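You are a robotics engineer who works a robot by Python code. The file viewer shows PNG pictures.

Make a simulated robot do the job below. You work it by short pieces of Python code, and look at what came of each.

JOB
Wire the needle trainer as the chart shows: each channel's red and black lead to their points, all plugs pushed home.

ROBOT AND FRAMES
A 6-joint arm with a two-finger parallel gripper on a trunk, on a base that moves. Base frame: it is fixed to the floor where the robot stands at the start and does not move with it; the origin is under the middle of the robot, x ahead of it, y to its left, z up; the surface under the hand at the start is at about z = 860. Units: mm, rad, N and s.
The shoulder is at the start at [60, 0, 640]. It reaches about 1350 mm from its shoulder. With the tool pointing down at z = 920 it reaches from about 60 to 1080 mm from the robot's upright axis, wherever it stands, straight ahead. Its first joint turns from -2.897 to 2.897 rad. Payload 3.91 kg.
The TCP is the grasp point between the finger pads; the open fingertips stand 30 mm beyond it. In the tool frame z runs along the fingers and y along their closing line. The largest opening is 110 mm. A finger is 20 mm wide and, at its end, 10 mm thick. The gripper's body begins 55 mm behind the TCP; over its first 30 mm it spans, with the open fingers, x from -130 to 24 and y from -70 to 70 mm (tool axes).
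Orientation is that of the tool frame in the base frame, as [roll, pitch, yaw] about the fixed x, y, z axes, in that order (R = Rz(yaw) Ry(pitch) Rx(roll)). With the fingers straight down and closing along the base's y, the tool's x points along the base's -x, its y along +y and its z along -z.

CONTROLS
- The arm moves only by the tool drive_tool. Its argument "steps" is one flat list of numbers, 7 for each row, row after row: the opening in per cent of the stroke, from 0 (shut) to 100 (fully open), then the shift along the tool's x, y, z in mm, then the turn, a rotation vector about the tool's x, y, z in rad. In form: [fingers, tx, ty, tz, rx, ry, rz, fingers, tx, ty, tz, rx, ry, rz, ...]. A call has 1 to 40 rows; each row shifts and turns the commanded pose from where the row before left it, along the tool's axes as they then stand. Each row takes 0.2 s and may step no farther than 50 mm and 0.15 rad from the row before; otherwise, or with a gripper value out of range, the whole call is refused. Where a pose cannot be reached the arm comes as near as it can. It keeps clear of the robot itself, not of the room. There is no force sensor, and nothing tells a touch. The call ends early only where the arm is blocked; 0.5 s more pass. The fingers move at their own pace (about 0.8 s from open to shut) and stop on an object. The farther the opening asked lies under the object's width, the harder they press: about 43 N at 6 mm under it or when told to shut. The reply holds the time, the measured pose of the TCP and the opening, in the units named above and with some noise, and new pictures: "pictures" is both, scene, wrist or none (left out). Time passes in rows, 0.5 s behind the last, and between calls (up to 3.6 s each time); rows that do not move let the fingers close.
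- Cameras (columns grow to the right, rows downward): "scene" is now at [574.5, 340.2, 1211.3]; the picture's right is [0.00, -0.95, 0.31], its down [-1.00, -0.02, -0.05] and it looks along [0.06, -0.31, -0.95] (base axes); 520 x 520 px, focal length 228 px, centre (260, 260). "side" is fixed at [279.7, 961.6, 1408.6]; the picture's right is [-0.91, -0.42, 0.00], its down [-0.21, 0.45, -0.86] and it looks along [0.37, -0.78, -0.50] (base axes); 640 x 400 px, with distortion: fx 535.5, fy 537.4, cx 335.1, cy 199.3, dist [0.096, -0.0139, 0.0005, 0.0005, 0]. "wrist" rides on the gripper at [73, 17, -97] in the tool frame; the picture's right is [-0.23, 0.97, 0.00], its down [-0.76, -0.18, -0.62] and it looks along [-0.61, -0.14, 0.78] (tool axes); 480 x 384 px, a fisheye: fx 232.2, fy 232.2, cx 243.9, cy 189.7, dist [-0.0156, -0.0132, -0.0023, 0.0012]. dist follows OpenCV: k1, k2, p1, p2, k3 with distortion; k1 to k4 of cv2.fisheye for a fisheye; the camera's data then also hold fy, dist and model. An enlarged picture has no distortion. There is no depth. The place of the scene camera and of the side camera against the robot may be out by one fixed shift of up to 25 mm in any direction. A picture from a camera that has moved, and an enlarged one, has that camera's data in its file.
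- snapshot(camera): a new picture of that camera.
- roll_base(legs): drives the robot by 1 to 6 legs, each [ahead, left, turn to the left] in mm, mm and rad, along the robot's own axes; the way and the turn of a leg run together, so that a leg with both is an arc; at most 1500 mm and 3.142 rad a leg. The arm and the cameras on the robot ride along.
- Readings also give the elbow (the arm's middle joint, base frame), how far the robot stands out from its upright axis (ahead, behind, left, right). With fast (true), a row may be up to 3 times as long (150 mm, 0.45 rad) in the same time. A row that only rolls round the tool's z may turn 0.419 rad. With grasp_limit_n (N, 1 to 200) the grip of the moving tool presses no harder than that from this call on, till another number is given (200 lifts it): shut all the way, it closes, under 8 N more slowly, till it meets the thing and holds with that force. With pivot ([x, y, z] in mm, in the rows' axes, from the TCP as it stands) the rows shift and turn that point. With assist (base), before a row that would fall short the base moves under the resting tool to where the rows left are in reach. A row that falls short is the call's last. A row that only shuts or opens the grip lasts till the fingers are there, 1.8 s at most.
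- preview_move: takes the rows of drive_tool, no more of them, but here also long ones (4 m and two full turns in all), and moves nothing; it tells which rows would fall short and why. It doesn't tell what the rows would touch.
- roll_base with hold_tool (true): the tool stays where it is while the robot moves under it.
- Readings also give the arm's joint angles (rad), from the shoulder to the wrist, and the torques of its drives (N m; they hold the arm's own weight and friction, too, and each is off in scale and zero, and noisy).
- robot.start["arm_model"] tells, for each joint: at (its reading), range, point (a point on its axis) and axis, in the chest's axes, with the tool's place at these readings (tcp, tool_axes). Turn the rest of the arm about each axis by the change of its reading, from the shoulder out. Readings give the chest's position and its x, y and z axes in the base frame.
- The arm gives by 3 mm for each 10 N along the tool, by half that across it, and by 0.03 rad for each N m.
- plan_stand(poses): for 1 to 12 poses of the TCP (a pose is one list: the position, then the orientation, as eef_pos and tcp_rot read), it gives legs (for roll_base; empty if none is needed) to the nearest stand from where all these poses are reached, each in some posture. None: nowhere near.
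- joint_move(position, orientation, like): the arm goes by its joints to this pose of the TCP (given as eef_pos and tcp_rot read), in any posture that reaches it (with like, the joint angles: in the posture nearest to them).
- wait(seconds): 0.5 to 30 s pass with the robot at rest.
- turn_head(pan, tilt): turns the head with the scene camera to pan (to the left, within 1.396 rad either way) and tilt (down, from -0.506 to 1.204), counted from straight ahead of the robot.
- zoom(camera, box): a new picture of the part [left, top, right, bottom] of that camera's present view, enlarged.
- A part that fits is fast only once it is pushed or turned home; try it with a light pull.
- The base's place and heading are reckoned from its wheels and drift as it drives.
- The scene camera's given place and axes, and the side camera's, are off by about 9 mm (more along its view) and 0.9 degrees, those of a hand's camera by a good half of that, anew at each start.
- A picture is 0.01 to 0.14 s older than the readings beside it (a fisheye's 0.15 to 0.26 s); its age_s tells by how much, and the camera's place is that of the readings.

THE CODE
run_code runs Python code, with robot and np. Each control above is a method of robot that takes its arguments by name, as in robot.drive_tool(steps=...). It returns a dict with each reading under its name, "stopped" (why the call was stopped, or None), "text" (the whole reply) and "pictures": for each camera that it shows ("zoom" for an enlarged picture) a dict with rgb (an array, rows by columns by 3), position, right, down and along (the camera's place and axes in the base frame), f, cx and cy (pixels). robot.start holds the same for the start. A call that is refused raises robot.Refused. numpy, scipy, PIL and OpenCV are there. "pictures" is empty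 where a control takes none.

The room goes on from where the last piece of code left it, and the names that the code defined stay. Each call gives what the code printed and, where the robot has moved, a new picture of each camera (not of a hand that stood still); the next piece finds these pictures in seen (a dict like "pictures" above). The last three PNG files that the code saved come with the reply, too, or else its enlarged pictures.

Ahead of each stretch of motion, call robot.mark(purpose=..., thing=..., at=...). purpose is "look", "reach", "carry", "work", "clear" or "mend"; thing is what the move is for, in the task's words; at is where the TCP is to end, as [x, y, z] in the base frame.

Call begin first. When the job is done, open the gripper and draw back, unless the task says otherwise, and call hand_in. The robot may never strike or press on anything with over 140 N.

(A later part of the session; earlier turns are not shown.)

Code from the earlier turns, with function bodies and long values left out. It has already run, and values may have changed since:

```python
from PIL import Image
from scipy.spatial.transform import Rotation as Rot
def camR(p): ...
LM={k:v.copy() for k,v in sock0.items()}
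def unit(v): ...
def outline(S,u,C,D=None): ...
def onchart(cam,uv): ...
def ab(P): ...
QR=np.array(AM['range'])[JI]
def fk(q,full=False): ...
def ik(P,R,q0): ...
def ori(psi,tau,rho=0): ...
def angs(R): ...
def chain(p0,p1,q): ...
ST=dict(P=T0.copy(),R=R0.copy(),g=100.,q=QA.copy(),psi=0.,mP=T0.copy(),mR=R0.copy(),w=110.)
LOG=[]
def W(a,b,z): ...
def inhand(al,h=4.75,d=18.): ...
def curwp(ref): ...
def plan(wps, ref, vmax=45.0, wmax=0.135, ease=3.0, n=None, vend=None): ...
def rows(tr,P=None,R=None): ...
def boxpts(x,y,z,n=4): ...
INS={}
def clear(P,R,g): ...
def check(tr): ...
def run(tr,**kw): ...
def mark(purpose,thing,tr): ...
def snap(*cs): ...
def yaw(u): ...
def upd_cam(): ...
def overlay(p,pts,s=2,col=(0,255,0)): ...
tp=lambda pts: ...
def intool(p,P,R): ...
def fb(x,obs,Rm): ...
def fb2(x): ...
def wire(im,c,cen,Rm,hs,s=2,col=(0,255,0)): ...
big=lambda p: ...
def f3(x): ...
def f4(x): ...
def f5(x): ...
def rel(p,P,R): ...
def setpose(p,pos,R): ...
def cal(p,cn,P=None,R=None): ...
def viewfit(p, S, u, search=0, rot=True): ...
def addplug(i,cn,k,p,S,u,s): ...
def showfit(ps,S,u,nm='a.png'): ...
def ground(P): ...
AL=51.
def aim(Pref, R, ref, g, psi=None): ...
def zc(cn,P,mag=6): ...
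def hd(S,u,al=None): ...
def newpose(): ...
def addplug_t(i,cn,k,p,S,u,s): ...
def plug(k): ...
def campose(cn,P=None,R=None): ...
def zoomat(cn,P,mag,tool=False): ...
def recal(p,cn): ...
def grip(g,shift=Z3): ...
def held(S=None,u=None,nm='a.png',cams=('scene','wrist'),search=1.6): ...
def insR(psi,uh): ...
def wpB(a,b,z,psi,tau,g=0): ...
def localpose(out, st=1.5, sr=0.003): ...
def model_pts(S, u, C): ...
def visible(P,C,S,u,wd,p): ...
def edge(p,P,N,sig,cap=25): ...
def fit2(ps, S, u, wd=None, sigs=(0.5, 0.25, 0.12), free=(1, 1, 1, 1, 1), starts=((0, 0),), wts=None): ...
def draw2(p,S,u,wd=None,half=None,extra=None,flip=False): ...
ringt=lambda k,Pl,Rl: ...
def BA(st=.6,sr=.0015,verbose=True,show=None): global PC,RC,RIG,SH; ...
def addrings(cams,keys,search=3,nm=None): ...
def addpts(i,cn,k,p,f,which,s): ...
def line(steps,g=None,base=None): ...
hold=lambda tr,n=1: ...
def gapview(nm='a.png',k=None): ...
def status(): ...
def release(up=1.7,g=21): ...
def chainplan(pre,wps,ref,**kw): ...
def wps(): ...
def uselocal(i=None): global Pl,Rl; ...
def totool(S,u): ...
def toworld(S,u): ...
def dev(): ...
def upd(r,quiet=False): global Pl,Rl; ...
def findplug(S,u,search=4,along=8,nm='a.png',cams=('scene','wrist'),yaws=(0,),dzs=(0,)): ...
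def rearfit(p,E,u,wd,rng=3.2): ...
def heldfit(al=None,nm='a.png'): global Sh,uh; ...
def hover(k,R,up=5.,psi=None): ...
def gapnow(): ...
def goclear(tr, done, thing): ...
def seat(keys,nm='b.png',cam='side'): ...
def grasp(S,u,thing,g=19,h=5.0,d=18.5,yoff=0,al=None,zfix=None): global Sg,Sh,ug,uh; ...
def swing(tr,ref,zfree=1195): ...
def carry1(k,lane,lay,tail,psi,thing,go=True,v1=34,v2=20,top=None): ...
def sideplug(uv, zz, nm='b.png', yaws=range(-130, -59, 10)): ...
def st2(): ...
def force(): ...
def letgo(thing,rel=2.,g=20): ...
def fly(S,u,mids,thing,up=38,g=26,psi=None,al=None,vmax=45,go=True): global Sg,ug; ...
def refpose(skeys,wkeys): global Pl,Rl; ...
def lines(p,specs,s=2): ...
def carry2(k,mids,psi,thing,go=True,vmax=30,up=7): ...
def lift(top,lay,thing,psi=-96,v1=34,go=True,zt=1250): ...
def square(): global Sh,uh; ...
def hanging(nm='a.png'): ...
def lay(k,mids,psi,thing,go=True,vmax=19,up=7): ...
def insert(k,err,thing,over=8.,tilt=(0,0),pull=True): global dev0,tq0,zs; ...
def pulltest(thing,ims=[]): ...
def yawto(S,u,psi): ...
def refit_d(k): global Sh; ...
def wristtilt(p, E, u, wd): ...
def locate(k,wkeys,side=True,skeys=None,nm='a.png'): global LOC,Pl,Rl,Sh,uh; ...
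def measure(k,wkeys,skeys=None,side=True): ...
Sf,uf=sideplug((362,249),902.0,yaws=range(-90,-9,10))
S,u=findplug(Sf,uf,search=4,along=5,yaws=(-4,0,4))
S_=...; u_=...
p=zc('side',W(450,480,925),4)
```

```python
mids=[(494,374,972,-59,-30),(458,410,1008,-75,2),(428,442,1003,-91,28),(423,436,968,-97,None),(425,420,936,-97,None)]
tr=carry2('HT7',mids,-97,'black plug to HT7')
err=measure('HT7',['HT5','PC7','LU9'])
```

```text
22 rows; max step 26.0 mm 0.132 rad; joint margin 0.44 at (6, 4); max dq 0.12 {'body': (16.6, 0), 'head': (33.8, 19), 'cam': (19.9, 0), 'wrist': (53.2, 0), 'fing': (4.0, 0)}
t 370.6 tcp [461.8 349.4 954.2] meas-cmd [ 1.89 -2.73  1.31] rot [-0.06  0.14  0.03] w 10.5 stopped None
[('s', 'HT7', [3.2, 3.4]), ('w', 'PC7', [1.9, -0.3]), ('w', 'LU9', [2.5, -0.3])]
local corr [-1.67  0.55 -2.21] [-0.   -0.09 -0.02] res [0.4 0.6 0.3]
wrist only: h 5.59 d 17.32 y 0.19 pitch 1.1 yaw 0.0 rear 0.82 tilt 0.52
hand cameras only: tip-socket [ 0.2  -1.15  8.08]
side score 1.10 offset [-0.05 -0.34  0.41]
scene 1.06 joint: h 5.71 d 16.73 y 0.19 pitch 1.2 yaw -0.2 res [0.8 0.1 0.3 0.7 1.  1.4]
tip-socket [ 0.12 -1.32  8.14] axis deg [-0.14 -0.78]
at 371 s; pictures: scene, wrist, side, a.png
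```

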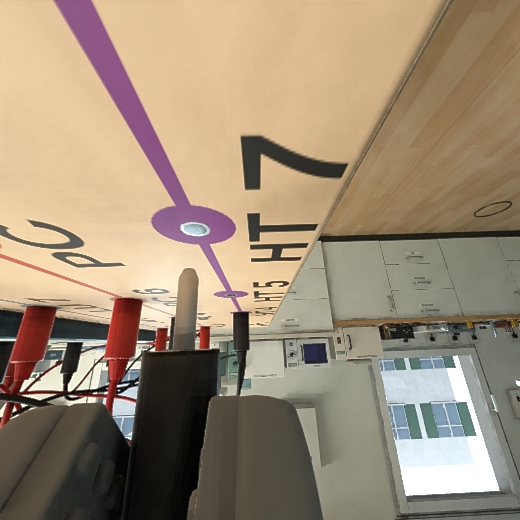

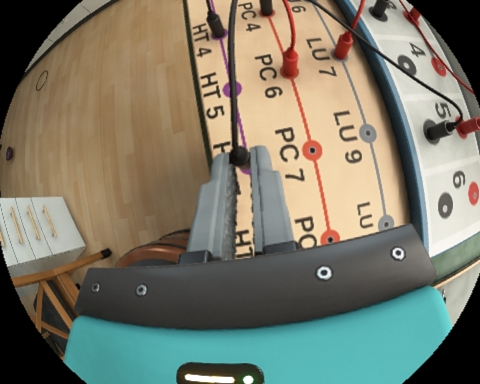

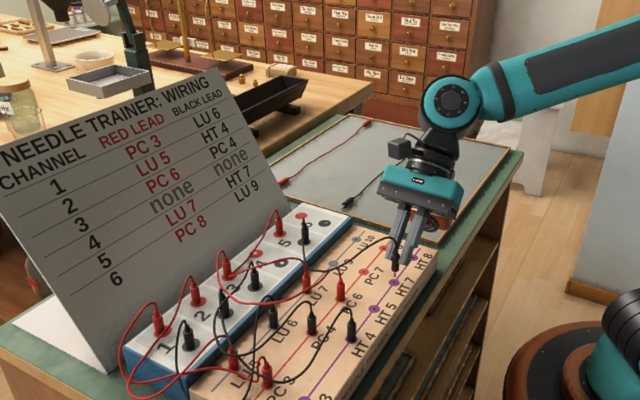

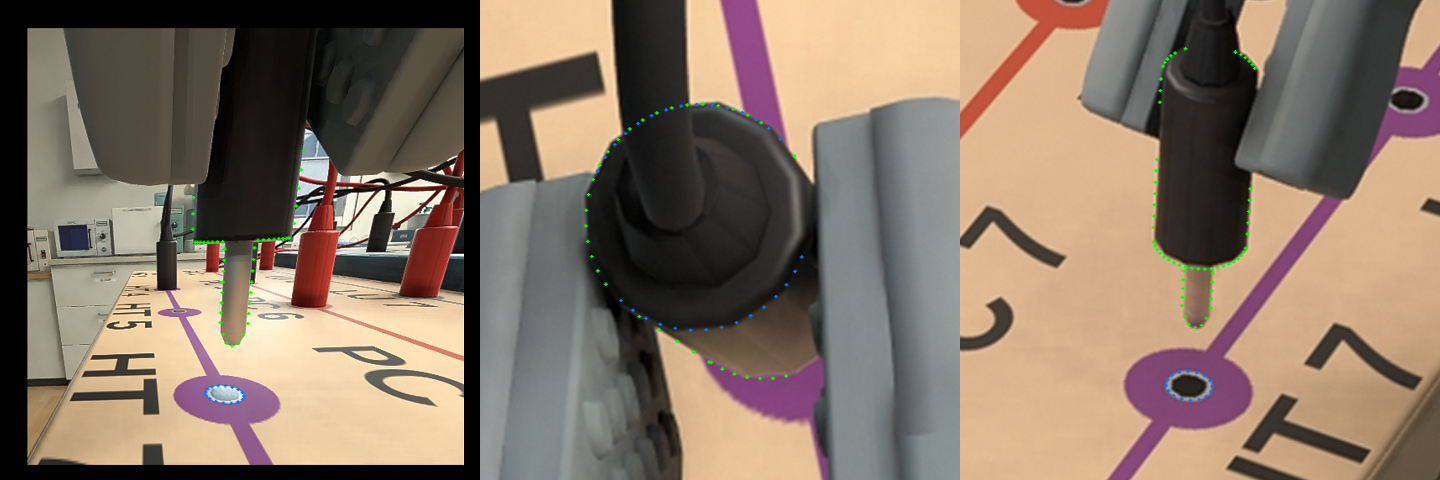

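```python
ok=insert('HT7',err,'black plug in HT7',tilt=(0,-.5))
```

```text
t 372.3 tcp [460.3 350.5 938.9] meas-cmd [ 0.51 -2.54  1.33] rot [-0.07  0.35 -0.03] w 10.5 stopped None
   gap 7.10 give [-1.38  0.19  0.02] force 1.9 N
t 373.8 tcp [460.9 349.3 929.1] meas-cmd [ 1.11 -3.74  6.63] rot [0.65 0.13 0.09] w 10.5 stopped None
   gap -2.42 give [-0.78 -1.01  5.32] force 13.7 N
t 374.9 tcp [460.9 349.8 929.4] meas-cmd [ 1.11 -3.24 -0.59] rot [0.14 0.19 0.09] w 10.5 stopped None
   gap -2.31 give [-0.78 -0.51 -1.9 ] force 0.4 N
HOLDS
at 375 s; pictures: scene, wrist, side, c.png
```

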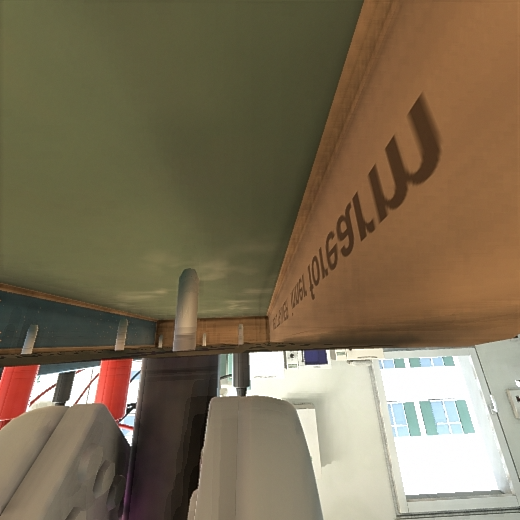

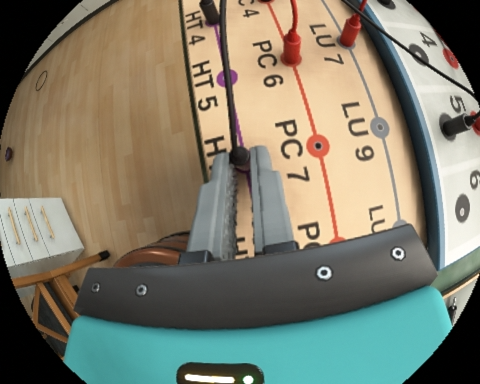

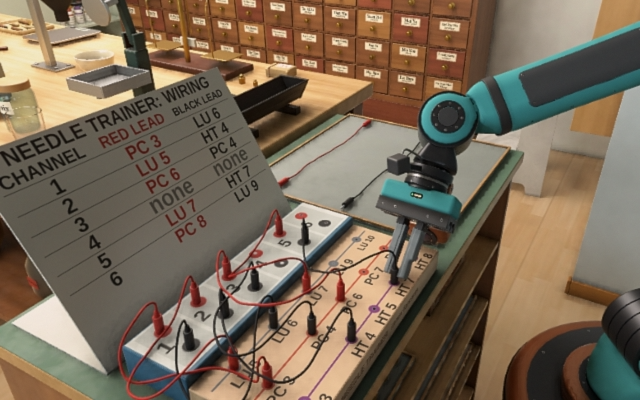

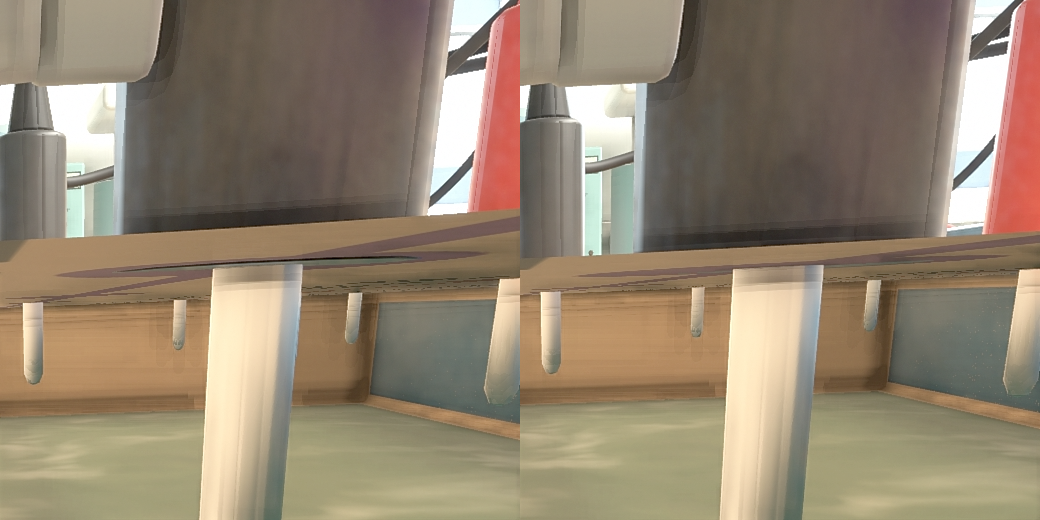

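```python
INS['HT7']=1
letgo('black plug in HT7')
S5,u5=plug('f5')
fly(S5,u5,[wpB(445,310,995,-97,22,24),wpB(535,80,1015,-96,-18,26),wpB(595,-115,955,-96,-45,26)],'black lead for channel 6',up=34)
snap('scene','wrist','side');seat(['HT7','B5'])
S,u=findplug(S5,u5,search=4,along=5,yaws=(-4,0,4),dzs=(-1.5,0))
```

```text
t 376.8 tcp [460.  338.9 965.4] meas-cmd [ 1.82 -1.39  0.09] rot [-0.11  0.08  0.03] w 21.6 stopped None
20 rows; max step 43.3 mm 0.131 rad; joint margin 0.39 at (9, 4); max dq 0.12 {'body': (77.3, 19), 'head': (68.7, 0), 'cam': (52.0, 17), 'wrist': (118.4, 17), 'fing': (21.2, 0)}
t 381.6 tcp [ 590.  -193.1  928.6] meas-cmd [ 0.6  -1.48  1.19] rot [-0.21  0.12  0.04] w 27.5 stopped None
HT7 shoulder above ring -0.3 (side 0.2, score 0.95)
B5 shoulder above ring -0.4 (side -0.0, score 0.83)
plug [ 586.4  -228.65  872.68] ab [ 605.4  -172.16] yaw -96.2 pitch 1.6 score 0.67 mid z 872.26 | h -29.77 d 18.50 y 0.27 pitch 1.4 yaw -0.2
at 382 s; pictures: scene, wrist, side, b.png, a.png
```

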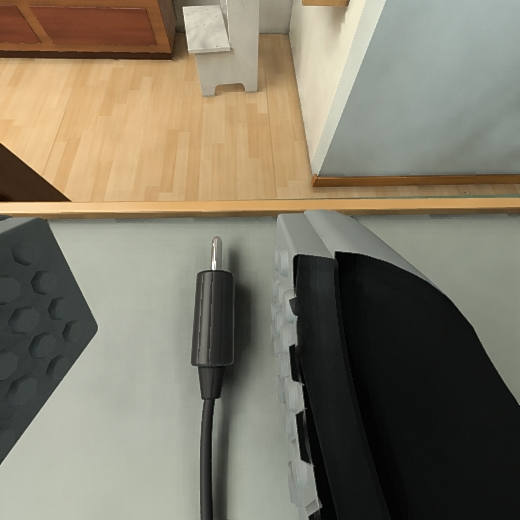

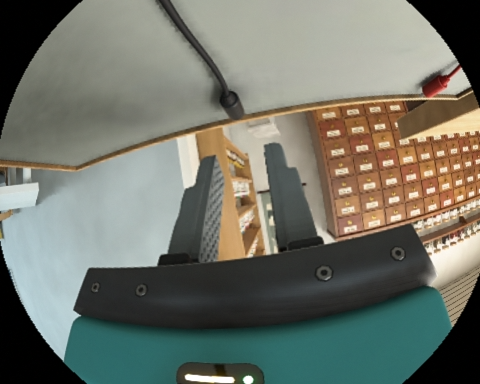

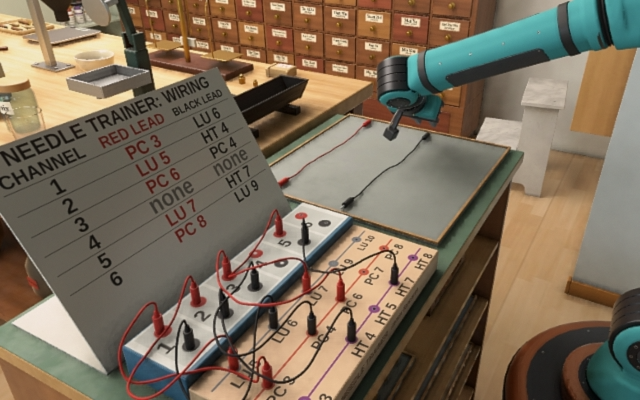

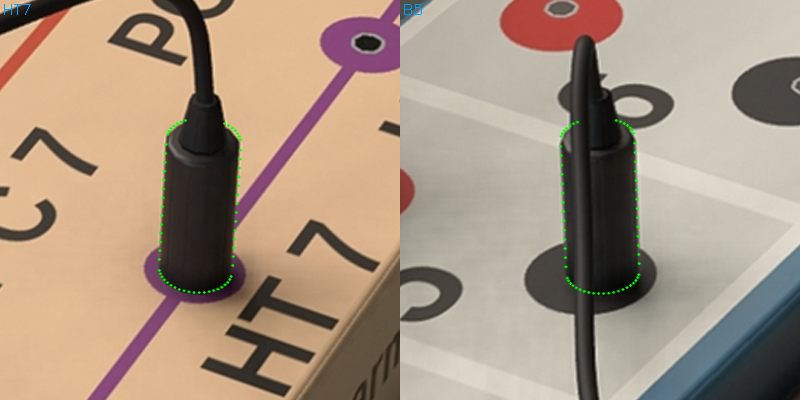

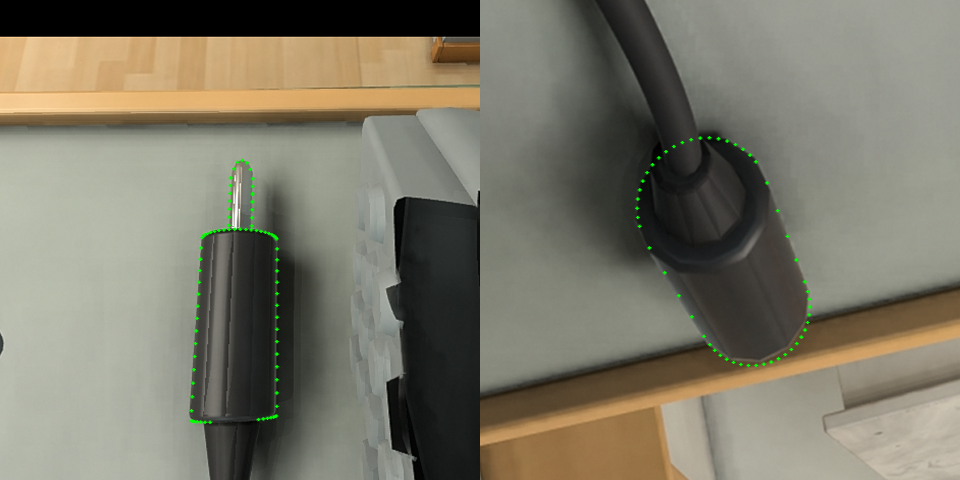

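```python
for (a_,b_,ps_) in [(595,59,-92),(595,80,-92),(595,59,-104),(560,59,-100)]:
    S_=W(a_,b_,871.8);Sg_,ug_=inhand(AL,h=4.7,d=18.5);R_=ori(ps_,-AL);P_=S_-R_@Sg_
    q_,e_=ik(P_,R_,ST['q']);print(a_,b_,ps_,{k:round(float(v),1) for k,v in clear(P_,R_,20).items()},np.min([q_-QR[:,0],QR[:,1]-q_],axis=0).round(2))
grasp(S,u,'black lead for channel 6',g=18,h=4.6);square()
print(ST['w']);assert 9.7<ST['w']<11.6
tr=lift([(605,-130,1000,-96,-36),(603,-60,1110,-96,-6),(599,0,1182,-96,24)],(596,26),'black lead for channel 6',zt=1210,v1=28)
```

```text
595 59 -92 {'body': 43.6, 'head': 94.7, 'cam': 18.4, 'wrist': 80.6, 'fing': 1.0} [2.51 1.51 0.57 2.06 0.46 0.83]
595 80 -92 {'body': 43.6, 'head': 94.7, 'cam': 12.7, 'wrist': 80.6, 'fing': 1.0} [2.48 1.52 0.58 2.07 0.44 0.81]
595 59 -104 {'body': 43.6, 'head': 94.7, 'cam': 18.4, 'wrist': 51.4, 'fing': 1.0} [2.55 1.57 0.63 2.14 0.35 0.73]
560 59 -100 {'body': 43.6, 'head': 94.7, 'cam': 18.4, 'wrist': 84.7, 'fing': 1.0} [2.51 1.5  0.55 2.12 0.38 0.74]
6 rows; max step 9.6 mm 0.002 rad; joint margin 0.51 at (5, 2); max dq 0.02 {'body': (43.1, 5), 'head': (94.1, 5), 'cam': (18.2, 5), 'wrist': (84.6, 5), 'fing': (0.3, 5)}
t 384.2 tcp [ 590.1 -193.5  892.7] meas-cmd [ 0.49 -1.64 -0.42] rot [0.03 0.18 0.09] w 10.6 stopped None
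rear h 5.31 d 18.50 y 0.20 pitch -0.0 yaw 0.0 0.79 
held h 5.31 d 19.23 y -0.01 pitch 1.1 yaw -0.7 0.73
10.6
22 rows; max step 27.6 mm 0.133 rad; joint margin 0.11 at (21, 4); max dq 0.14 {'body': (45.4, 0), 'head': (96.4, 0), 'cam': (20.5, 0), 'wrist': (86.9, 0), 'fing': (2.6, 0)}
t 389.4 tcp [ 595.1  -53.9 1245.7] meas-cmd [ 1.74 -1.78 -0.13] rot [ 0.08 -0.08 -0.01] w 10.8 stopped None
at 389 s; pictures: scene, wrist, side, a.png
```

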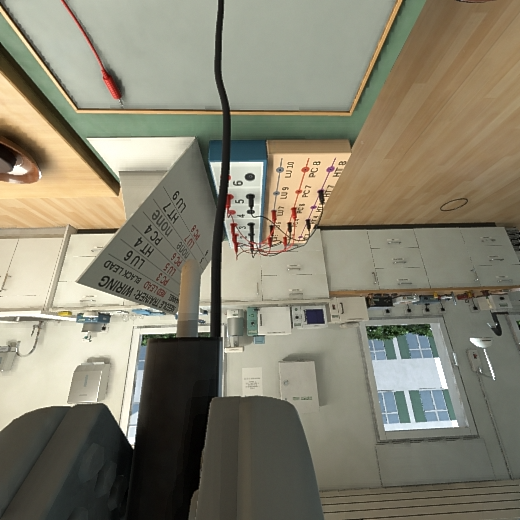

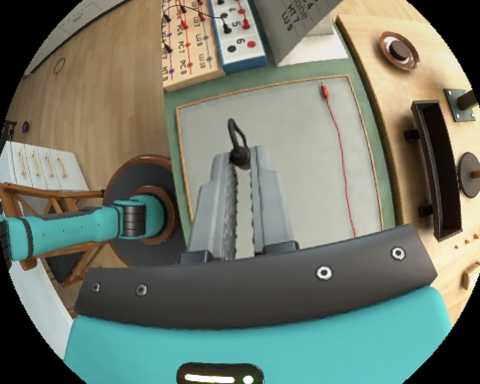

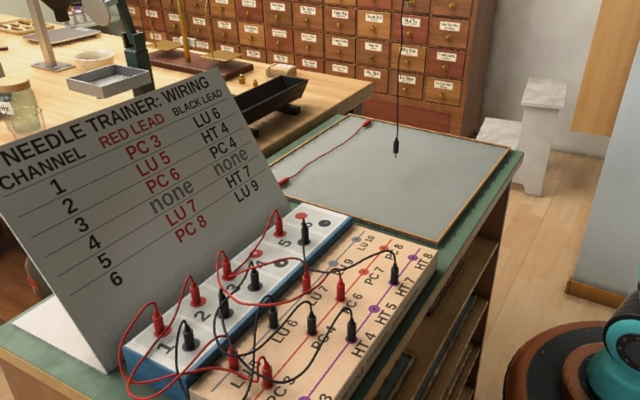

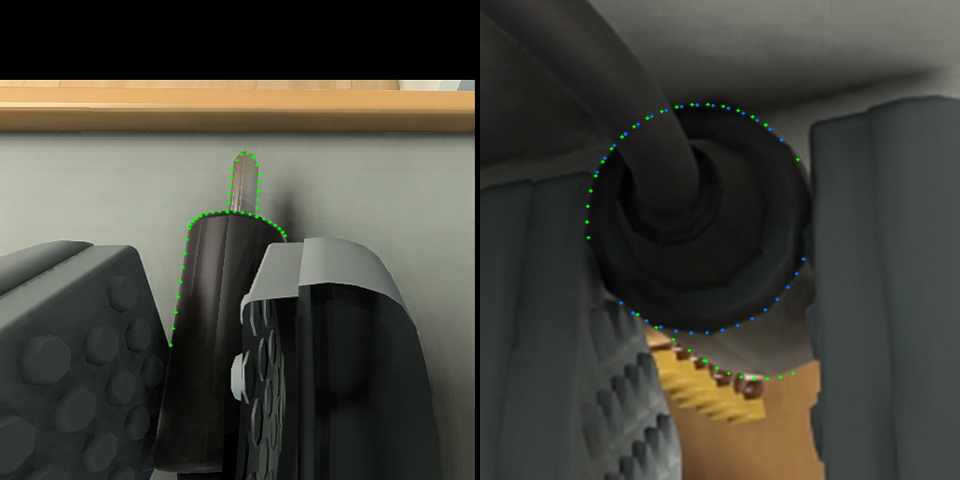

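```python
snap('side','wrist','scene');p,ps=hanging()
```

```text
hand [ 597.94   24.45 1209.91]
at 390 s; pictures: a.png
```

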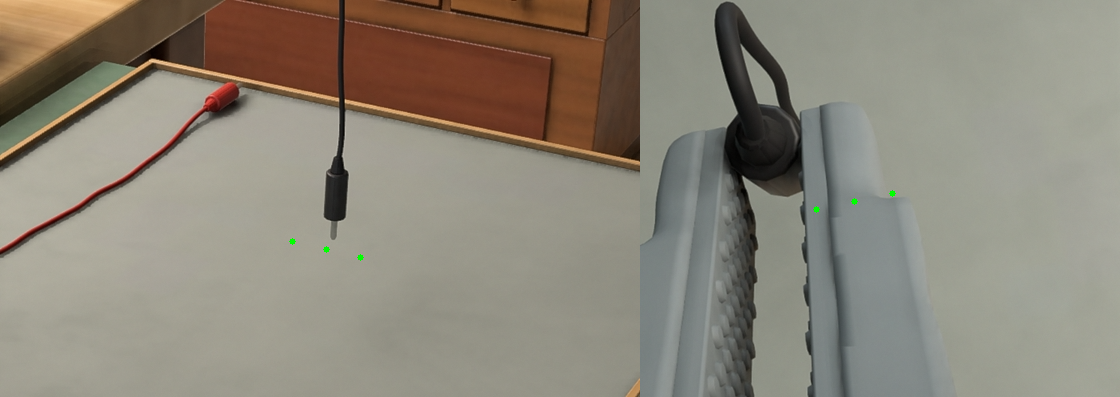

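```python
mids=[(596,36,1190,-94),(596,54,1170,-88),(598,90,1143,-76),(598,150,1102,-63),(590,220,1050,-56),(578,287,1000,-54),(575,330,965,-54),(581,342,945,-54)]
tr=lay('B6',mids,-54,'black plug to channel 6',vmax=21,go=False)
tr=lay('B6',mids,-54,'black plug to channel 6',vmax=21)
err=measure('B6',['LU9','LU10','PC7'])
```

```text
27 rows; max step 20.9 mm 0.099 rad; joint margin 0.06 at (8, 4); max dq 0.06 {'body': (55.6, 24), 'head': (33.8, 26), 'cam': (143.3, 24), 'wrist': (41.1, 26), 'fing': (27.3, 24)}
27 rows; max step 20.9 mm 0.099 rad; joint margin 0.06 at (8, 4); max dq 0.06 {'body': (55.6, 24), 'head': (33.8, 26), 'cam': (143.3, 24), 'wrist': (41.1, 26), 'fing': (27.3, 24)}
t 396.2 tcp [626.3 269.4 966.8] meas-cmd [ 1.79 -2.04 -0.44] rot [ 0.03  0.03 -0.03] w 10.8 stopped None
[('s', 'B6', [0.5, 0.1]), ('w', 'LU9', [0.9, -0.6]), ('w', 'LU10', [0.6, -0.5]), ('w', 'PC7', [0.6, -0.5])]
local corr [-0.81  0.46 -0.42] [0.1  0.01 0.  ] res [0.1 0.9 0.5 0.4]
wrist only: h 5.36 d 19.23 y 0.18 pitch 1.4 yaw 0.0 rear 1.05 tilt 0.94
hand cameras only: tip-socket [-1.11 -0.15  6.66]
side score 1.04 offset [ 0.05 -0.25  0.41]
scene 0.73 joint: h 5.44 d 18.83 y 0.08 pitch 1.5 yaw -0.7 res [0.6 0.3 0.3 1.7 1.  1.3]
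tip-socket [-1.01 -0.25  6.71] axis deg [-0.48 -0.62]
at 396 s; pictures: scene, wrist, side, a.png
```

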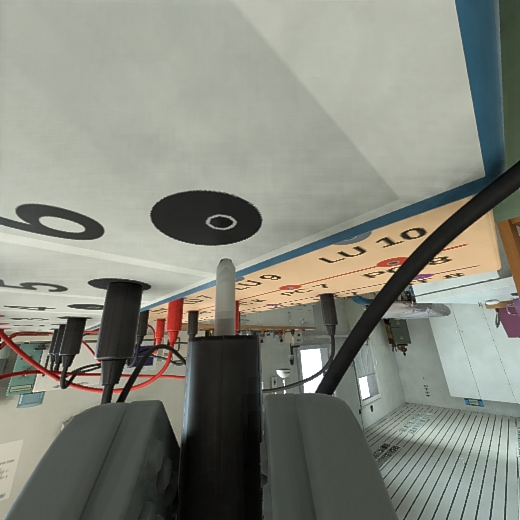

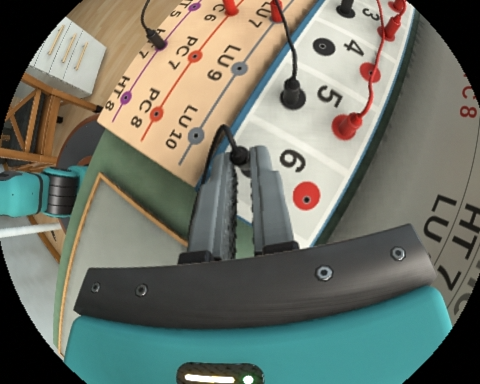

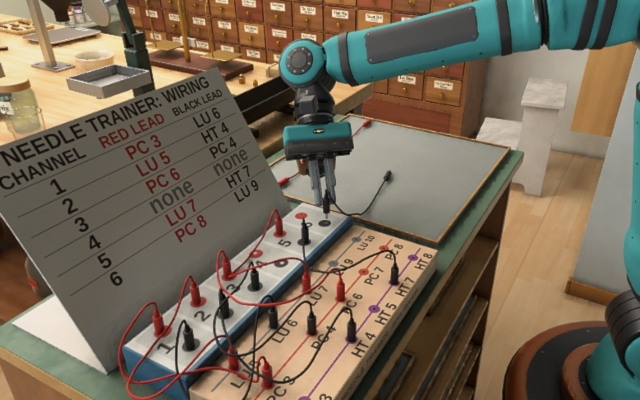

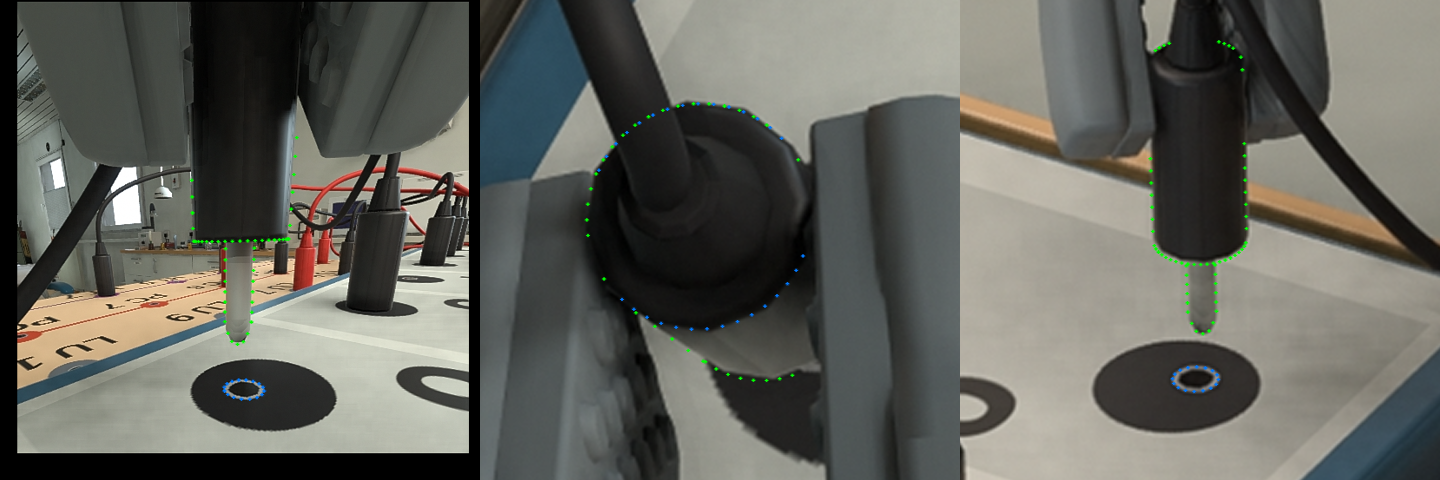

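```python
ok=insert('B6',err,'black plug in channel 6',tilt=(-.3,-.4))
snap('side')
Sf,uf=sideplug((387,177),871.8,yaws=range(-120,-39,10))
p=zc('side',W(590,200,880),4);Image.fromarray(p['rgb']).save('a.png')
```

```text
t 397.8 tcp [626.4 269.4 955.4] meas-cmd [ 1.14 -1.95  1.92] rot [ 0.11 -0.03 -0.06] w 10.8 stopped None
   gap 9.47 give [-0.65  0.09  2.36] force 3.2 N
t 399.3 tcp [625.2 269.5 946. ] meas-cmd [-0.06 -1.85  7.62] rot [ 0.5  -0.07 -0.17] w 10.8 stopped None
   gap 0.18 give [-1.85  0.19  8.06] force 13.1 N
t 400.6 tcp [626.2 270.2 947.3] meas-cmd [ 0.94 -1.15 -1.34] rot [-0.32 -0.41 -0.33] w 10.8 stopped None
   gap 1.16 give [-0.85  0.89 -0.9 ] force -4.8 N
HOLDS
free plug [603.51   2.58 871.8 ] ab [600.56  59.66] yaw -82.1 score 0.74
at 401 s; pictures: scene, wrist, side, c.png, b.png, a.png
```

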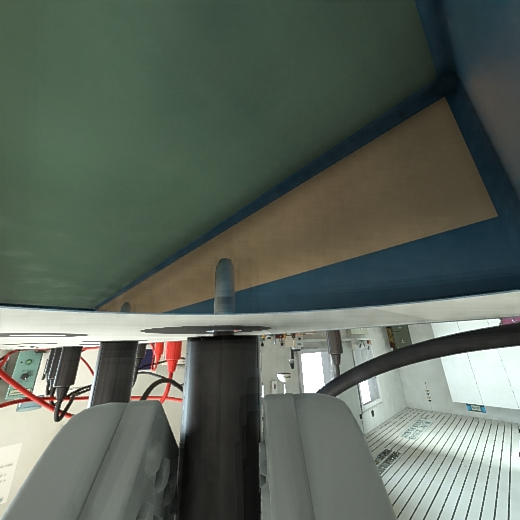

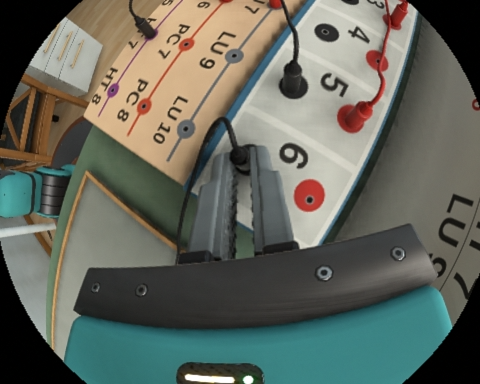

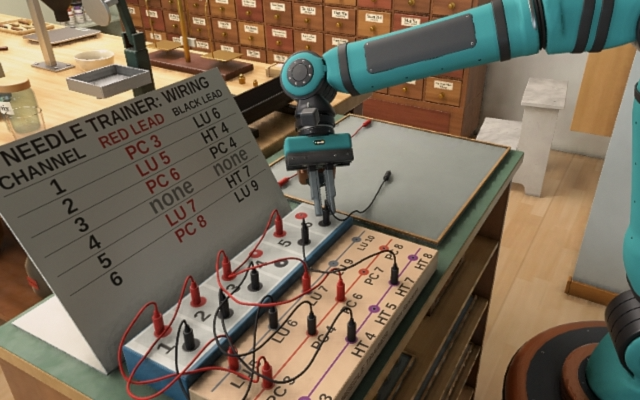

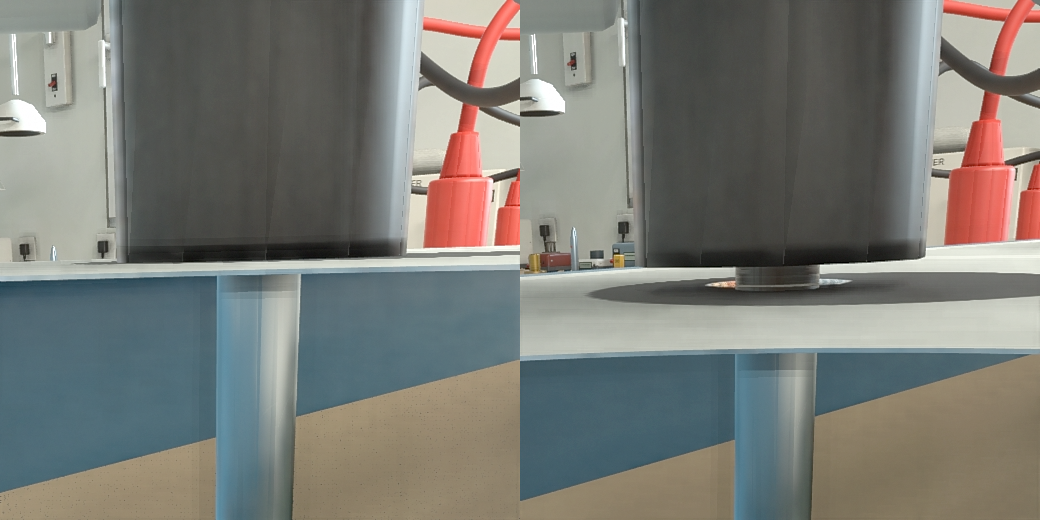

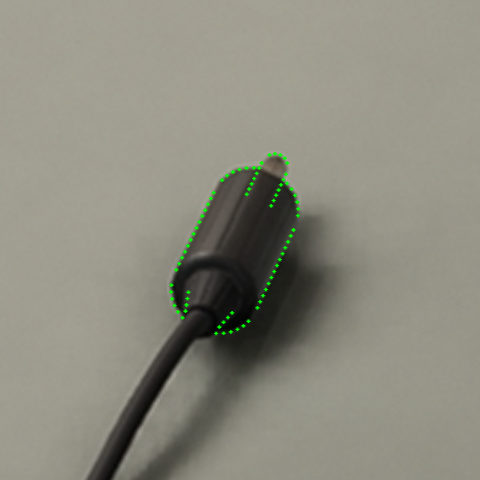

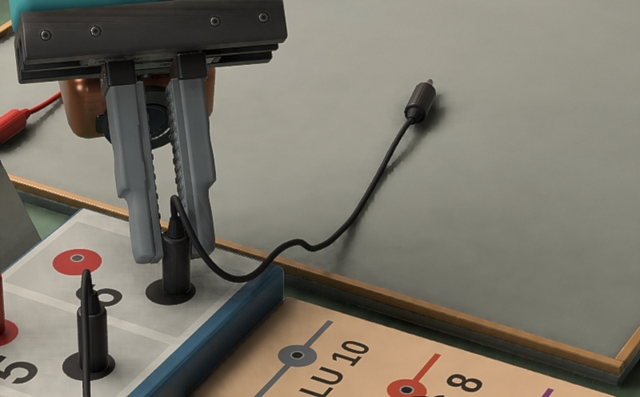

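```python
import types
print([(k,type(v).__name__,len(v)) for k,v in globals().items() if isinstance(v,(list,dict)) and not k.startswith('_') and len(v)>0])
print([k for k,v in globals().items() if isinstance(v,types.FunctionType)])
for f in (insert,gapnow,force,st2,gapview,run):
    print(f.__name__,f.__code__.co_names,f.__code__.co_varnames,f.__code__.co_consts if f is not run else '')
import os;print(os.getcwd(),os.listdir('.'))
```

```text
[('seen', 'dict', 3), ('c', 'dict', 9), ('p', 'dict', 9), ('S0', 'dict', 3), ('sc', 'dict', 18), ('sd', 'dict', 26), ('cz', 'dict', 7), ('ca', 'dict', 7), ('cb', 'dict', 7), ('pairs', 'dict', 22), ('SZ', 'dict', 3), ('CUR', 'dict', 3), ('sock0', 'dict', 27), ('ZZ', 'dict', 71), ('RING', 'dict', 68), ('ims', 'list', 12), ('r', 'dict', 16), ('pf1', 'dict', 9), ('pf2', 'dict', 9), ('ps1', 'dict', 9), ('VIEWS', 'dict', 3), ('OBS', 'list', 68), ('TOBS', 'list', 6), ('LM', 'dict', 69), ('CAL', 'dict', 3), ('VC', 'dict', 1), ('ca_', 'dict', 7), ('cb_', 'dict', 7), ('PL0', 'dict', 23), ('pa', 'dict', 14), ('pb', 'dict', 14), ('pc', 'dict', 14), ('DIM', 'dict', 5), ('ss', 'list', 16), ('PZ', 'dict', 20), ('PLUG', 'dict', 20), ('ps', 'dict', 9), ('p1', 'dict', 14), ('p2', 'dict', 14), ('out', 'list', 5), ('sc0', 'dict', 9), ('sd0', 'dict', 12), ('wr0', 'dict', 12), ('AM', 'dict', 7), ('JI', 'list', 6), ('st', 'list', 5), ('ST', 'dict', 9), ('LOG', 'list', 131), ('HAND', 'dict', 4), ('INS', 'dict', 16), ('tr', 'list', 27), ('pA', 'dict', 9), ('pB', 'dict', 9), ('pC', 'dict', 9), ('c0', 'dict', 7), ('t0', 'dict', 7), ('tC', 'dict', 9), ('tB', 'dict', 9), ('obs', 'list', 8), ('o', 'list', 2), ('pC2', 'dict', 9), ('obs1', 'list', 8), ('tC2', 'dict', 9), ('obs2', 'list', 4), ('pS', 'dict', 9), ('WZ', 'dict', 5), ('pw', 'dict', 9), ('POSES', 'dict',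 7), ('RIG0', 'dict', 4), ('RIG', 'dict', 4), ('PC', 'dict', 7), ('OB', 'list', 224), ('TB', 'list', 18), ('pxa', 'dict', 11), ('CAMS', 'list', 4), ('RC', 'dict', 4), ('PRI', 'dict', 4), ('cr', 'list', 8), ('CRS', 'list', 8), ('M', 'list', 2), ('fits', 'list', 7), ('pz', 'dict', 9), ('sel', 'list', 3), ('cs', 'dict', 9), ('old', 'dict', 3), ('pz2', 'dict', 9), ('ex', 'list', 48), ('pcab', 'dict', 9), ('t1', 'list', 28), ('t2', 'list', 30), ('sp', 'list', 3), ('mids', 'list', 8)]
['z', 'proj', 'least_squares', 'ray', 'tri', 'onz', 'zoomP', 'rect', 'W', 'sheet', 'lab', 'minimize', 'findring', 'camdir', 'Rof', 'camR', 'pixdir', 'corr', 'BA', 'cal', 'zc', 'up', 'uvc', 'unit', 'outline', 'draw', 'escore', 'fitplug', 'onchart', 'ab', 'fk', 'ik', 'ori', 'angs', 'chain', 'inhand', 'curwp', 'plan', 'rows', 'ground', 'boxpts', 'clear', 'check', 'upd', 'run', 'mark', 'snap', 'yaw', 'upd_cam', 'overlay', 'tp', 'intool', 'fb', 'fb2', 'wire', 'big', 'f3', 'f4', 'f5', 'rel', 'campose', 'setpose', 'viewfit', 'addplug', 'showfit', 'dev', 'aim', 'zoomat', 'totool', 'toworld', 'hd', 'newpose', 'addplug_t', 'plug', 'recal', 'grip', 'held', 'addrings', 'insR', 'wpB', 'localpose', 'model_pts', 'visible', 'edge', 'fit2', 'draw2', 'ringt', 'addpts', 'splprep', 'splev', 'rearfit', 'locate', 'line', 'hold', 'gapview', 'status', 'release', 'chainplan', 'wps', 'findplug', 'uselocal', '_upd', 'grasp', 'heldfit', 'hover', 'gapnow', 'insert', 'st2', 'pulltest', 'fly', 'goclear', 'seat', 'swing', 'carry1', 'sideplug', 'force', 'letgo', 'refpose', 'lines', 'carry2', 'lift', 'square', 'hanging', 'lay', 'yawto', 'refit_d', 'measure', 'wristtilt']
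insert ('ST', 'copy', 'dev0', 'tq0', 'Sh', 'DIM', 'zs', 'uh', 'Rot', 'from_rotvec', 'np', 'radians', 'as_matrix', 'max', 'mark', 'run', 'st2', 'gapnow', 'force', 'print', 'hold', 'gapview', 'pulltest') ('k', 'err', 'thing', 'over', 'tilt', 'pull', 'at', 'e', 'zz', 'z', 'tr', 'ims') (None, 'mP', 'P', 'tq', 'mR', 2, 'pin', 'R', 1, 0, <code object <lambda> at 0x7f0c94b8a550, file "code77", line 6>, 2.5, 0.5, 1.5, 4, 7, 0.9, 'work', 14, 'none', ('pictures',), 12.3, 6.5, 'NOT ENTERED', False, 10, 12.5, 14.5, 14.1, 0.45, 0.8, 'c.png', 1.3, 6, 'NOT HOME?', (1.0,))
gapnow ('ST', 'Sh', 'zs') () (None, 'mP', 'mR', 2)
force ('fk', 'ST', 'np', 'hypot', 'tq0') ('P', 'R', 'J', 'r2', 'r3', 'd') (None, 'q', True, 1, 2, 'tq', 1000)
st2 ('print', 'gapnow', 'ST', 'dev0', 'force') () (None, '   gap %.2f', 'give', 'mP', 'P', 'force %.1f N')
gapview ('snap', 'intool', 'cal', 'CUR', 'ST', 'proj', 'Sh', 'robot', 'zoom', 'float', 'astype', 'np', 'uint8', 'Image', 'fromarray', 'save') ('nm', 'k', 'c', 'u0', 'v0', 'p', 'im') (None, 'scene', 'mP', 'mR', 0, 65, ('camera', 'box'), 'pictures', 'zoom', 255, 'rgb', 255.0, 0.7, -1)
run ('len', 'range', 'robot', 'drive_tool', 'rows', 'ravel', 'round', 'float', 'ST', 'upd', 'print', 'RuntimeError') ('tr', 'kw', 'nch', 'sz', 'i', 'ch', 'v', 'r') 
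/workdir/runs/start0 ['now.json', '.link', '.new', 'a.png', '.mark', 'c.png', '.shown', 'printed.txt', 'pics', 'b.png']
at 401 s; pictures: none, as the robot has not moved
```

```python
l=LOG[-1];print(type(l), l.keys() if isinstance(l,dict) else [type(x) for x in l])
print(l if not isinstance(l,dict) else {k:(v if k!='pictures' and k!='text' else '') for k,v in l.items()})
```

```text
<class 'tuple'> [<class 'float'>, <class 'numpy.ndarray'>, <class 'numpy.ndarray'>, <class 'numpy.ndarray'>, <class 'numpy.ndarray'>, <class 'float'>, <class 'numpy.ndarray'>, <class 'numpy.ndarray'>]
(400.6, array([625.26, 271.35, 948.64]), array([[-0.45,  0.81, -0.38],
       [ 0.61,  0.59,  0.53],
       [ 0.65,  0.01, -0.76]]), array([626.2, 270.2, 947.3]), array([[-0.45,  0.81, -0.37],
       [ 0.62,  0.58,  0.52],
       [ 0.64,  0.01, -0.77]]), 10.8, array([-0.25,  0.13,  1.74,  0.64,  1.57,  1.09]), array([ -0.67, -28.31, -16.87,   2.54,   1.78,   0.46]))
at 401 s; pictures: none, as the robot has not moved
```

```python
socks=[k for k in LM if k[0] in 'RB' and k[1:].isdigit() or k[:2] in('LU','PC','HT')]
Sx,ux=inhand(51,h=5.3,d=18.5);last=None
for t,P,R,mP,mR,w,q,tq in LOG:
    if not(9<w<12): continue
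    S_=mP+mR@Sx
    k=min(socks,key=lambda k:np.linalg.norm(LM[k]-S_))
    if np.linalg.norm((LM[k]-S_)[:2])>8 or S_[2]-LM[k][2]>30 or (mR@ux)[2]>-.9: continue
    if k!=last: print('--',k);last=k;t0_=tq.copy();c0_=P.copy()
    Pf,Rf,J=fk(q,True)
    F=np.linalg.lstsq(J[:3].T,(tq-t0_)*1000,rcond=None)[0]
    rot=np.degrees(Rot.from_matrix(mR@R.T).as_rotvec())@R[:,1]
    print('t %.1f cmd dz %.2f  meas-cmd %.2f  tilt %.2f  dtq'%(t,P[2]-c0_[2],(mP-P)[2],rot),(tq-t0_).round(2),'Fz %.1f'%F[2])
```

```text
-- PC3
Traceback (most recent call last):
  File "code139", line 10, in <module>
    F=np.linalg.lstsq(J[:3].T,(tq-t0_)*1000,rcond=None)[0]
      ~~~~~~~~~~~~~~~^^^^^^^^^^^^^^^^^^^^^^^^^^^^^^^^^^
numpy.linalg.LinAlgError: Incompatible dimensions
at 401 s; pictures: none, as the robot has not moved
```

```python
Pf,Rf,J=fk(ST['q'],True);print(np.shape(J),np.round(J,2))
last=None
for t,P,R,mP,mR,w,q,tq in LOG:
    if not(9<w<12): continue
    S_=mP+mR@Sx
    k=min(socks,key=lambda k:np.linalg.norm(LM[k]-S_))
    if np.linalg.norm((LM[k]-S_)[:2])>8 or S_[2]-LM[k][2]>30 or (mR@ux)[2]>-.9: continue
    if k!=last: print('--',k);last=k;t0_=tq.copy();c0_=P.copy();m0_=mP.copy()
    rot=np.degrees(Rot.from_matrix(mR@R.T).as_rotvec())@R[:,1]
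    print('t %.1f cmd dz %.2f  meas dz %.2f meas-cmd %.2f  tilt %.2f  dtq'%(t,P[2]-c0_[2],mP[2]-m0_[2],(mP-P)[2],rot),(tq-t0_).round(2))
```

```text
(6, 3) [[  59.26   -0.29  490.4 ]
 [  59.29   -0.32  640.4 ]
 [ 175.98   29.2  1222.68]
 [ 351.42   73.67 1216.53]
 [ 696.8   161.16 1109.3 ]
 [ 671.17  197.69 1055.36]]
-- PC3
t 32.6 cmd dz 0.00  meas dz 0.00 meas-cmd -1.04  tilt -0.17  dtq [0. 0. 0. 0. 0. 0.]
t 34.5 cmd dz -5.18  meas dz -4.70 meas-cmd -0.57  tilt -0.14  dtq [-1.11  0.92  0.12 -0.48 -0.11  0.06]
t 35.0 cmd dz -5.18  meas dz -4.50 meas-cmd -0.37  tilt -0.03  dtq [-0.22  0.89  0.39 -0.35 -0.16 -0.05]
t 36.7 cmd dz -19.18  meas dz -17.10 meas-cmd 1.03  tilt 0.15  dtq [-1.55  3.13  2.49 -0.48  0.4   0.1 ]
t 38.1 cmd dz -28.68  meas dz -21.80 meas-cmd 5.83  tilt 0.72  dtq [-1.59  9.6   7.63 -0.57  1.91  0.05]
t 38.8 cmd dz -31.68  meas dz -24.00 meas-cmd 6.63  tilt 0.78  dtq [-2.14 11.14  8.57 -0.69  1.73  0.  ]
t 39.9 cmd dz -22.38  meas dz -23.40 meas-cmd -2.07  tilt -0.31  dtq [-3.23 -1.32 -1.25  0.56 -0.39 -0.15]
-- R1
t 52.9 cmd dz 0.00  meas dz 0.00 meas-cmd -1.88  tilt -0.26  dtq [0. 0. 0. 0. 0. 0.]
t 54.5 cmd dz -8.53  meas dz -5.50 meas-cmd 1.15  tilt 0.04  dtq [-1.23  0.88  0.88  0.18  0.25 -0.03]
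t 56.0 cmd dz -23.63  meas dz -17.70 meas-cmd 4.05  tilt 0.33  dtq [-1.4   7.31  5.8  -1.14  1.   -0.01]
t 57.1 cmd dz -15.40  meas dz -16.40 meas-cmd -2.88  tilt -0.53  dtq [-1.11 -5.13 -3.39  1.22 -0.29 -0.03]
-- B1
t 78.7 cmd dz 0.00  meas dz 0.00 meas-cmd -1.30  tilt 0.09  dtq [0. 0. 0. 0. 0. 0.]
t 80.3 cmd dz -12.05  meas dz -10.30 meas-cmd 0.44  tilt 0.20  dtq [-0.37  2.03  0.17 -0.35 -0.56 -0.15]
t 81.7 cmd dz -27.15  meas dz -20.50 meas-cmd 5.34  tilt 0.84  dtq [ 1.51 10.86  7.21 -3.38  0.31 -0.07]
t 82.8 cmd dz -18.70  meas dz -19.90 meas-cmd -2.50  tilt -0.02  dtq [-0.9  -1.03 -1.9   0.53 -0.45 -0.12]
-- LU6
t 97.9 cmd dz 0.00  meas dz 0.00 meas-cmd -1.39  tilt -0.28  dtq [0. 0. 0. 0. 0. 0.]
t 99.6 cmd dz -14.29  meas dz -12.20 meas-cmd 0.71  tilt -0.23  dtq [-0.62  0.71  1.58 -0.2   0.3   0.01]
t 101.0 cmd dz -29.39  meas dz -21.10 meas-cmd 6.91  tilt 0.63  dtq [ 2.06 10.55  9.87 -2.9   0.55 -0.04]
t 102.1 cmd dz -19.30  meas dz -20.20 meas-cmd -2.29  tilt -0.40  dtq [ 0.14 -2.49 -1.21  0.45 -0.62 -0.03]
-- R2
t 128.9 cmd dz 0.00  meas dz 0.00 meas-cmd -0.86  tilt -0.31  dtq [0. 0. 0. 0. 0. 0.]
t 130.6 cmd dz -12.88  meas dz -12.10 meas-cmd -0.08  tilt -0.08  dtq [ 0.77  2.14  0.69 -0.64 -0.62  0.02]
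t 132.0 cmd dz -27.98  meas dz -20.60 meas-cmd 6.52  tilt 0.49  dtq [ 0.84  7.91  6.14 -2.45  0.53 -0.01]
t 133.1 cmd dz -18.40  meas dz -21.70 meas-cmd -4.16  tilt -0.48  dtq [-0.39 -3.57 -3.15  0.88 -0.3  -0.07]
-- LU5
t 147.6 cmd dz 0.00  meas dz 0.00 meas-cmd -1.76  tilt -0.25  dtq [0. 0. 0. 0. 0. 0.]
t 149.2 cmd dz -12.79  meas dz -10.00 meas-cmd 1.02  tilt -0.02  dtq [ 0.4   1.17  1.37 -0.35  0.4  -0.01]
t 150.6 cmd dz -27.89  meas dz -20.90 meas-cmd 5.22  tilt 0.72  dtq [-0.77  9.4   8.77 -0.31  2.79  0.07]
t 151.7 cmd dz -18.70  meas dz -20.10 meas-cmd -3.16  tilt -0.31  dtq [-1.83 -1.4  -1.22  0.28 -0.06  0.15]
-- B2
t 174.4 cmd dz 0.00  meas dz 0.00 meas-cmd -0.34  tilt -0.40  dtq [0. 0. 0. 0. 0. 0.]
t 176.0 cmd dz -12.69  meas dz -10.90 meas-cmd 1.44  tilt -0.11  dtq [ 0.08  1.88  1.97 -0.86  0.77  0.03]
t 177.4 cmd dz -27.79  meas dz -20.90 meas-cmd 6.54  tilt 0.58  dtq [-0.66 10.03  8.57 -3.25  1.26  0.01]
t 178.6 cmd dz -18.70  meas dz -20.80 meas-cmd -2.44  tilt -0.34  dtq [-1.66 -3.23 -1.98  0.95  0.28  0.1 ]
-- HT4
t 192.7 cmd dz 0.00  meas dz 0.00 meas-cmd -0.48  tilt -0.43  dtq [0. 0. 0. 0. 0. 0.]
t 194.4 cmd dz -13.30  meas dz -12.20 meas-cmd 0.63  tilt 0.22  dtq [-0.37  0.63  1.47 -0.23  0.51  0.09]
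t 196.0 cmd dz -28.40  meas dz -20.40 meas-cmd 7.53  tilt 1.03  dtq [-1.57  9.18 10.71 -2.39  1.95  0.09]
t 197.1 cmd dz -18.20  meas dz -20.40 meas-cmd -2.68  tilt -0.18  dtq [-2.27 -3.87 -1.3   1.09  0.7   0.01]
-- B3
t 219.5 cmd dz 0.00  meas dz 0.00 meas-cmd -0.04  tilt -0.27  dtq [0. 0. 0. 0. 0. 0.]
t 221.1 cmd dz -14.36  meas dz -13.30 meas-cmd 1.03  tilt 0.11  dtq [ 0.77  2.6   0.23 -0.56 -0.75 -0.13]
t 222.6 cmd dz -29.46  meas dz -22.30 meas-cmd 7.13  tilt 0.57  dtq [ 2.01 10.56  6.98 -3.48 -0.75 -0.05]
t 223.7 cmd dz -20.10  meas dz -22.80 meas-cmd -2.74  tilt -0.17  dtq [ 0.4  -1.29 -1.02  0.01 -0.43 -0.03]
-- PC4
t 238.3 cmd dz 0.00  meas dz 0.00 meas-cmd -1.55  tilt -0.08  dtq [0. 0. 0. 0. 0. 0.]
t 240.0 cmd dz -13.95  meas dz -11.90 meas-cmd 0.50  tilt 0.03  dtq [-1.59  0.5   2.05 -0.21  0.64 -0.01]
t 241.5 cmd dz -29.05  meas dz -21.20 meas-cmd 6.30  tilt 0.84  dtq [ 0.82  8.41 10.32 -3.06  1.72  0.  ]
t 242.7 cmd dz -19.00  meas dz -20.60 meas-cmd -3.15  tilt -0.14  dtq [-0.37 -3.52 -0.92  0.45  0.51 -0.03]
-- R3
t 265.5 cmd dz 0.00  meas dz 0.00 meas-cmd -0.94  tilt -0.23  dtq [0. 0. 0. 0. 0. 0.]
t 267.2 cmd dz -14.15  meas dz -13.50 meas-cmd -0.29  tilt -0.12  dtq [ 1.11  2.41  1.02 -0.63 -0.62 -0.01]
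t 268.7 cmd dz -29.25  meas dz -22.20 meas-cmd 6.11  tilt 0.51  dtq [ 2.6   8.87  6.18 -2.67 -0.27 -0.09]
t 269.8 cmd dz -20.00  meas dz -22.00 meas-cmd -2.94  tilt -0.41  dtq [ 2.18 -2.38 -1.57 -0.1  -0.81 -0.04]
-- PC6
t 282.4 cmd dz 0.00  meas dz 0.00 meas-cmd 0.59  tilt -0.02  dtq [0. 0. 0. 0. 0. 0.]
t 284.2 cmd dz -13.22  meas dz -14.40 meas-cmd -0.58  tilt 0.32  dtq [ 1.2   0.68  1.15 -0.81  0.4  -0.12]
t 285.7 cmd dz -28.32  meas dz -21.50 meas-cmd 7.42  tilt 0.89  dtq [ 2.73  8.71 10.61 -3.77  1.09 -0.01]
t 286.8 cmd dz -19.30  meas dz -21.80 meas-cmd -1.91  tilt -0.08  dtq [ 0.35 -0.78 -0.2   0.08  0.13 -0.17]
-- R5
t 310.8 cmd dz 0.00  meas dz 0.00 meas-cmd -1.44  tilt -0.23  dtq [0. 0. 0. 0. 0. 0.]
t 312.4 cmd dz -13.89  meas dz -11.60 meas-cmd 0.85  tilt 0.12  dtq [ 0.87  1.75  1.25 -0.63  0.12 -0.17]
t 313.9 cmd dz -28.99  meas dz -21.10 meas-cmd 6.45  tilt 0.75  dtq [ 2.2   8.46  6.71 -3.43  0.1  -0.23]
t 315.0 cmd dz -18.90  meas dz -21.10 meas-cmd -3.64  tilt -0.45  dtq [ 0.31 -4.2  -3.34  1.   -0.47 -0.14]
-- LU7
t 327.8 cmd dz 0.00  meas dz 0.00 meas-cmd -1.35  tilt -0.41  dtq [0. 0. 0. 0. 0. 0.]
t 329.4 cmd dz -15.49  meas dz -13.70 meas-cmd 0.43  tilt -0.18  dtq [-2.21  1.94  2.15  0.16  0.47  0.02]
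t 330.8 cmd dz -30.59  meas dz -22.10 meas-cmd 7.13  tilt 0.62  dtq [ 0.57  8.19  7.85 -2.03  1.45 -0.15]
t 331.9 cmd dz -19.90  meas dz -22.50 meas-cmd -3.95  tilt -0.69  dtq [-1.07 -3.46 -3.06  1.06 -0.39 -0.02]
-- B5
t 353.6 cmd dz 0.00  meas dz 0.00 meas-cmd -0.18  tilt -0.46  dtq [0. 0. 0. 0. 0. 0.]
t 355.4 cmd dz -13.62  meas dz -14.20 meas-cmd -0.76  tilt -0.04  dtq [ 1.09  1.84  0.11 -0.65 -0.06  0.02]
t 356.8 cmd dz -28.72  meas dz -21.90 meas-cmd 6.64  tilt 0.70  dtq [ 2.26  9.49  8.24 -4.49 -0.02  0.01]
t 357.9 cmd dz -19.70  meas dz -21.80 meas-cmd -2.28  tilt -0.16  dtq [ 0.79 -0.71 -1.23 -0.04 -0.31  0.01]
-- HT7
t 370.6 cmd dz 0.00  meas dz 0.00 meas-cmd 1.31  tilt -0.08  dtq [0. 0. 0. 0. 0. 0.]
t 372.3 cmd dz -15.32  meas dz -15.30 meas-cmd 1.33  tilt -0.11  dtq [ 0.01  2.04  0.27 -0.21 -0.46  0.05]
t 373.8 cmd dz -30.42  meas dz -25.10 meas-cmd 6.63  tilt 0.63  dtq [ 1.6   8.09  7.81 -2.73 -0.17  0.  ]
t 374.9 cmd dz -22.90  meas dz -24.80 meas-cmd -0.59  tilt 0.11  dtq [-0.61  0.08  0.36  0.02 -0.41  0.07]
-- B6
t 396.2 cmd dz 0.00  meas dz 0.00 meas-cmd -0.44  tilt 0.05  dtq [0. 0. 0. 0. 0. 0.]
t 397.8 cmd dz -13.76  meas dz -11.40 meas-cmd 1.92  tilt 0.07  dtq [ 0.1   1.85  1.76 -0.63 -0.38  0.06]
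t 399.3 cmd dz -28.86  meas dz -20.80 meas-cmd 7.62  tilt 0.36  dtq [ 0.41  7.72  7.23 -3.48 -0.42  0.04]
t 400.6 cmd dz -18.60  meas dz -19.50 meas-cmd -1.34  tilt -0.50  dtq [-0.52 -4.01 -1.21  1.19  1.13  0.06]
at 401 s; pictures: none, as the robot has not moved
```

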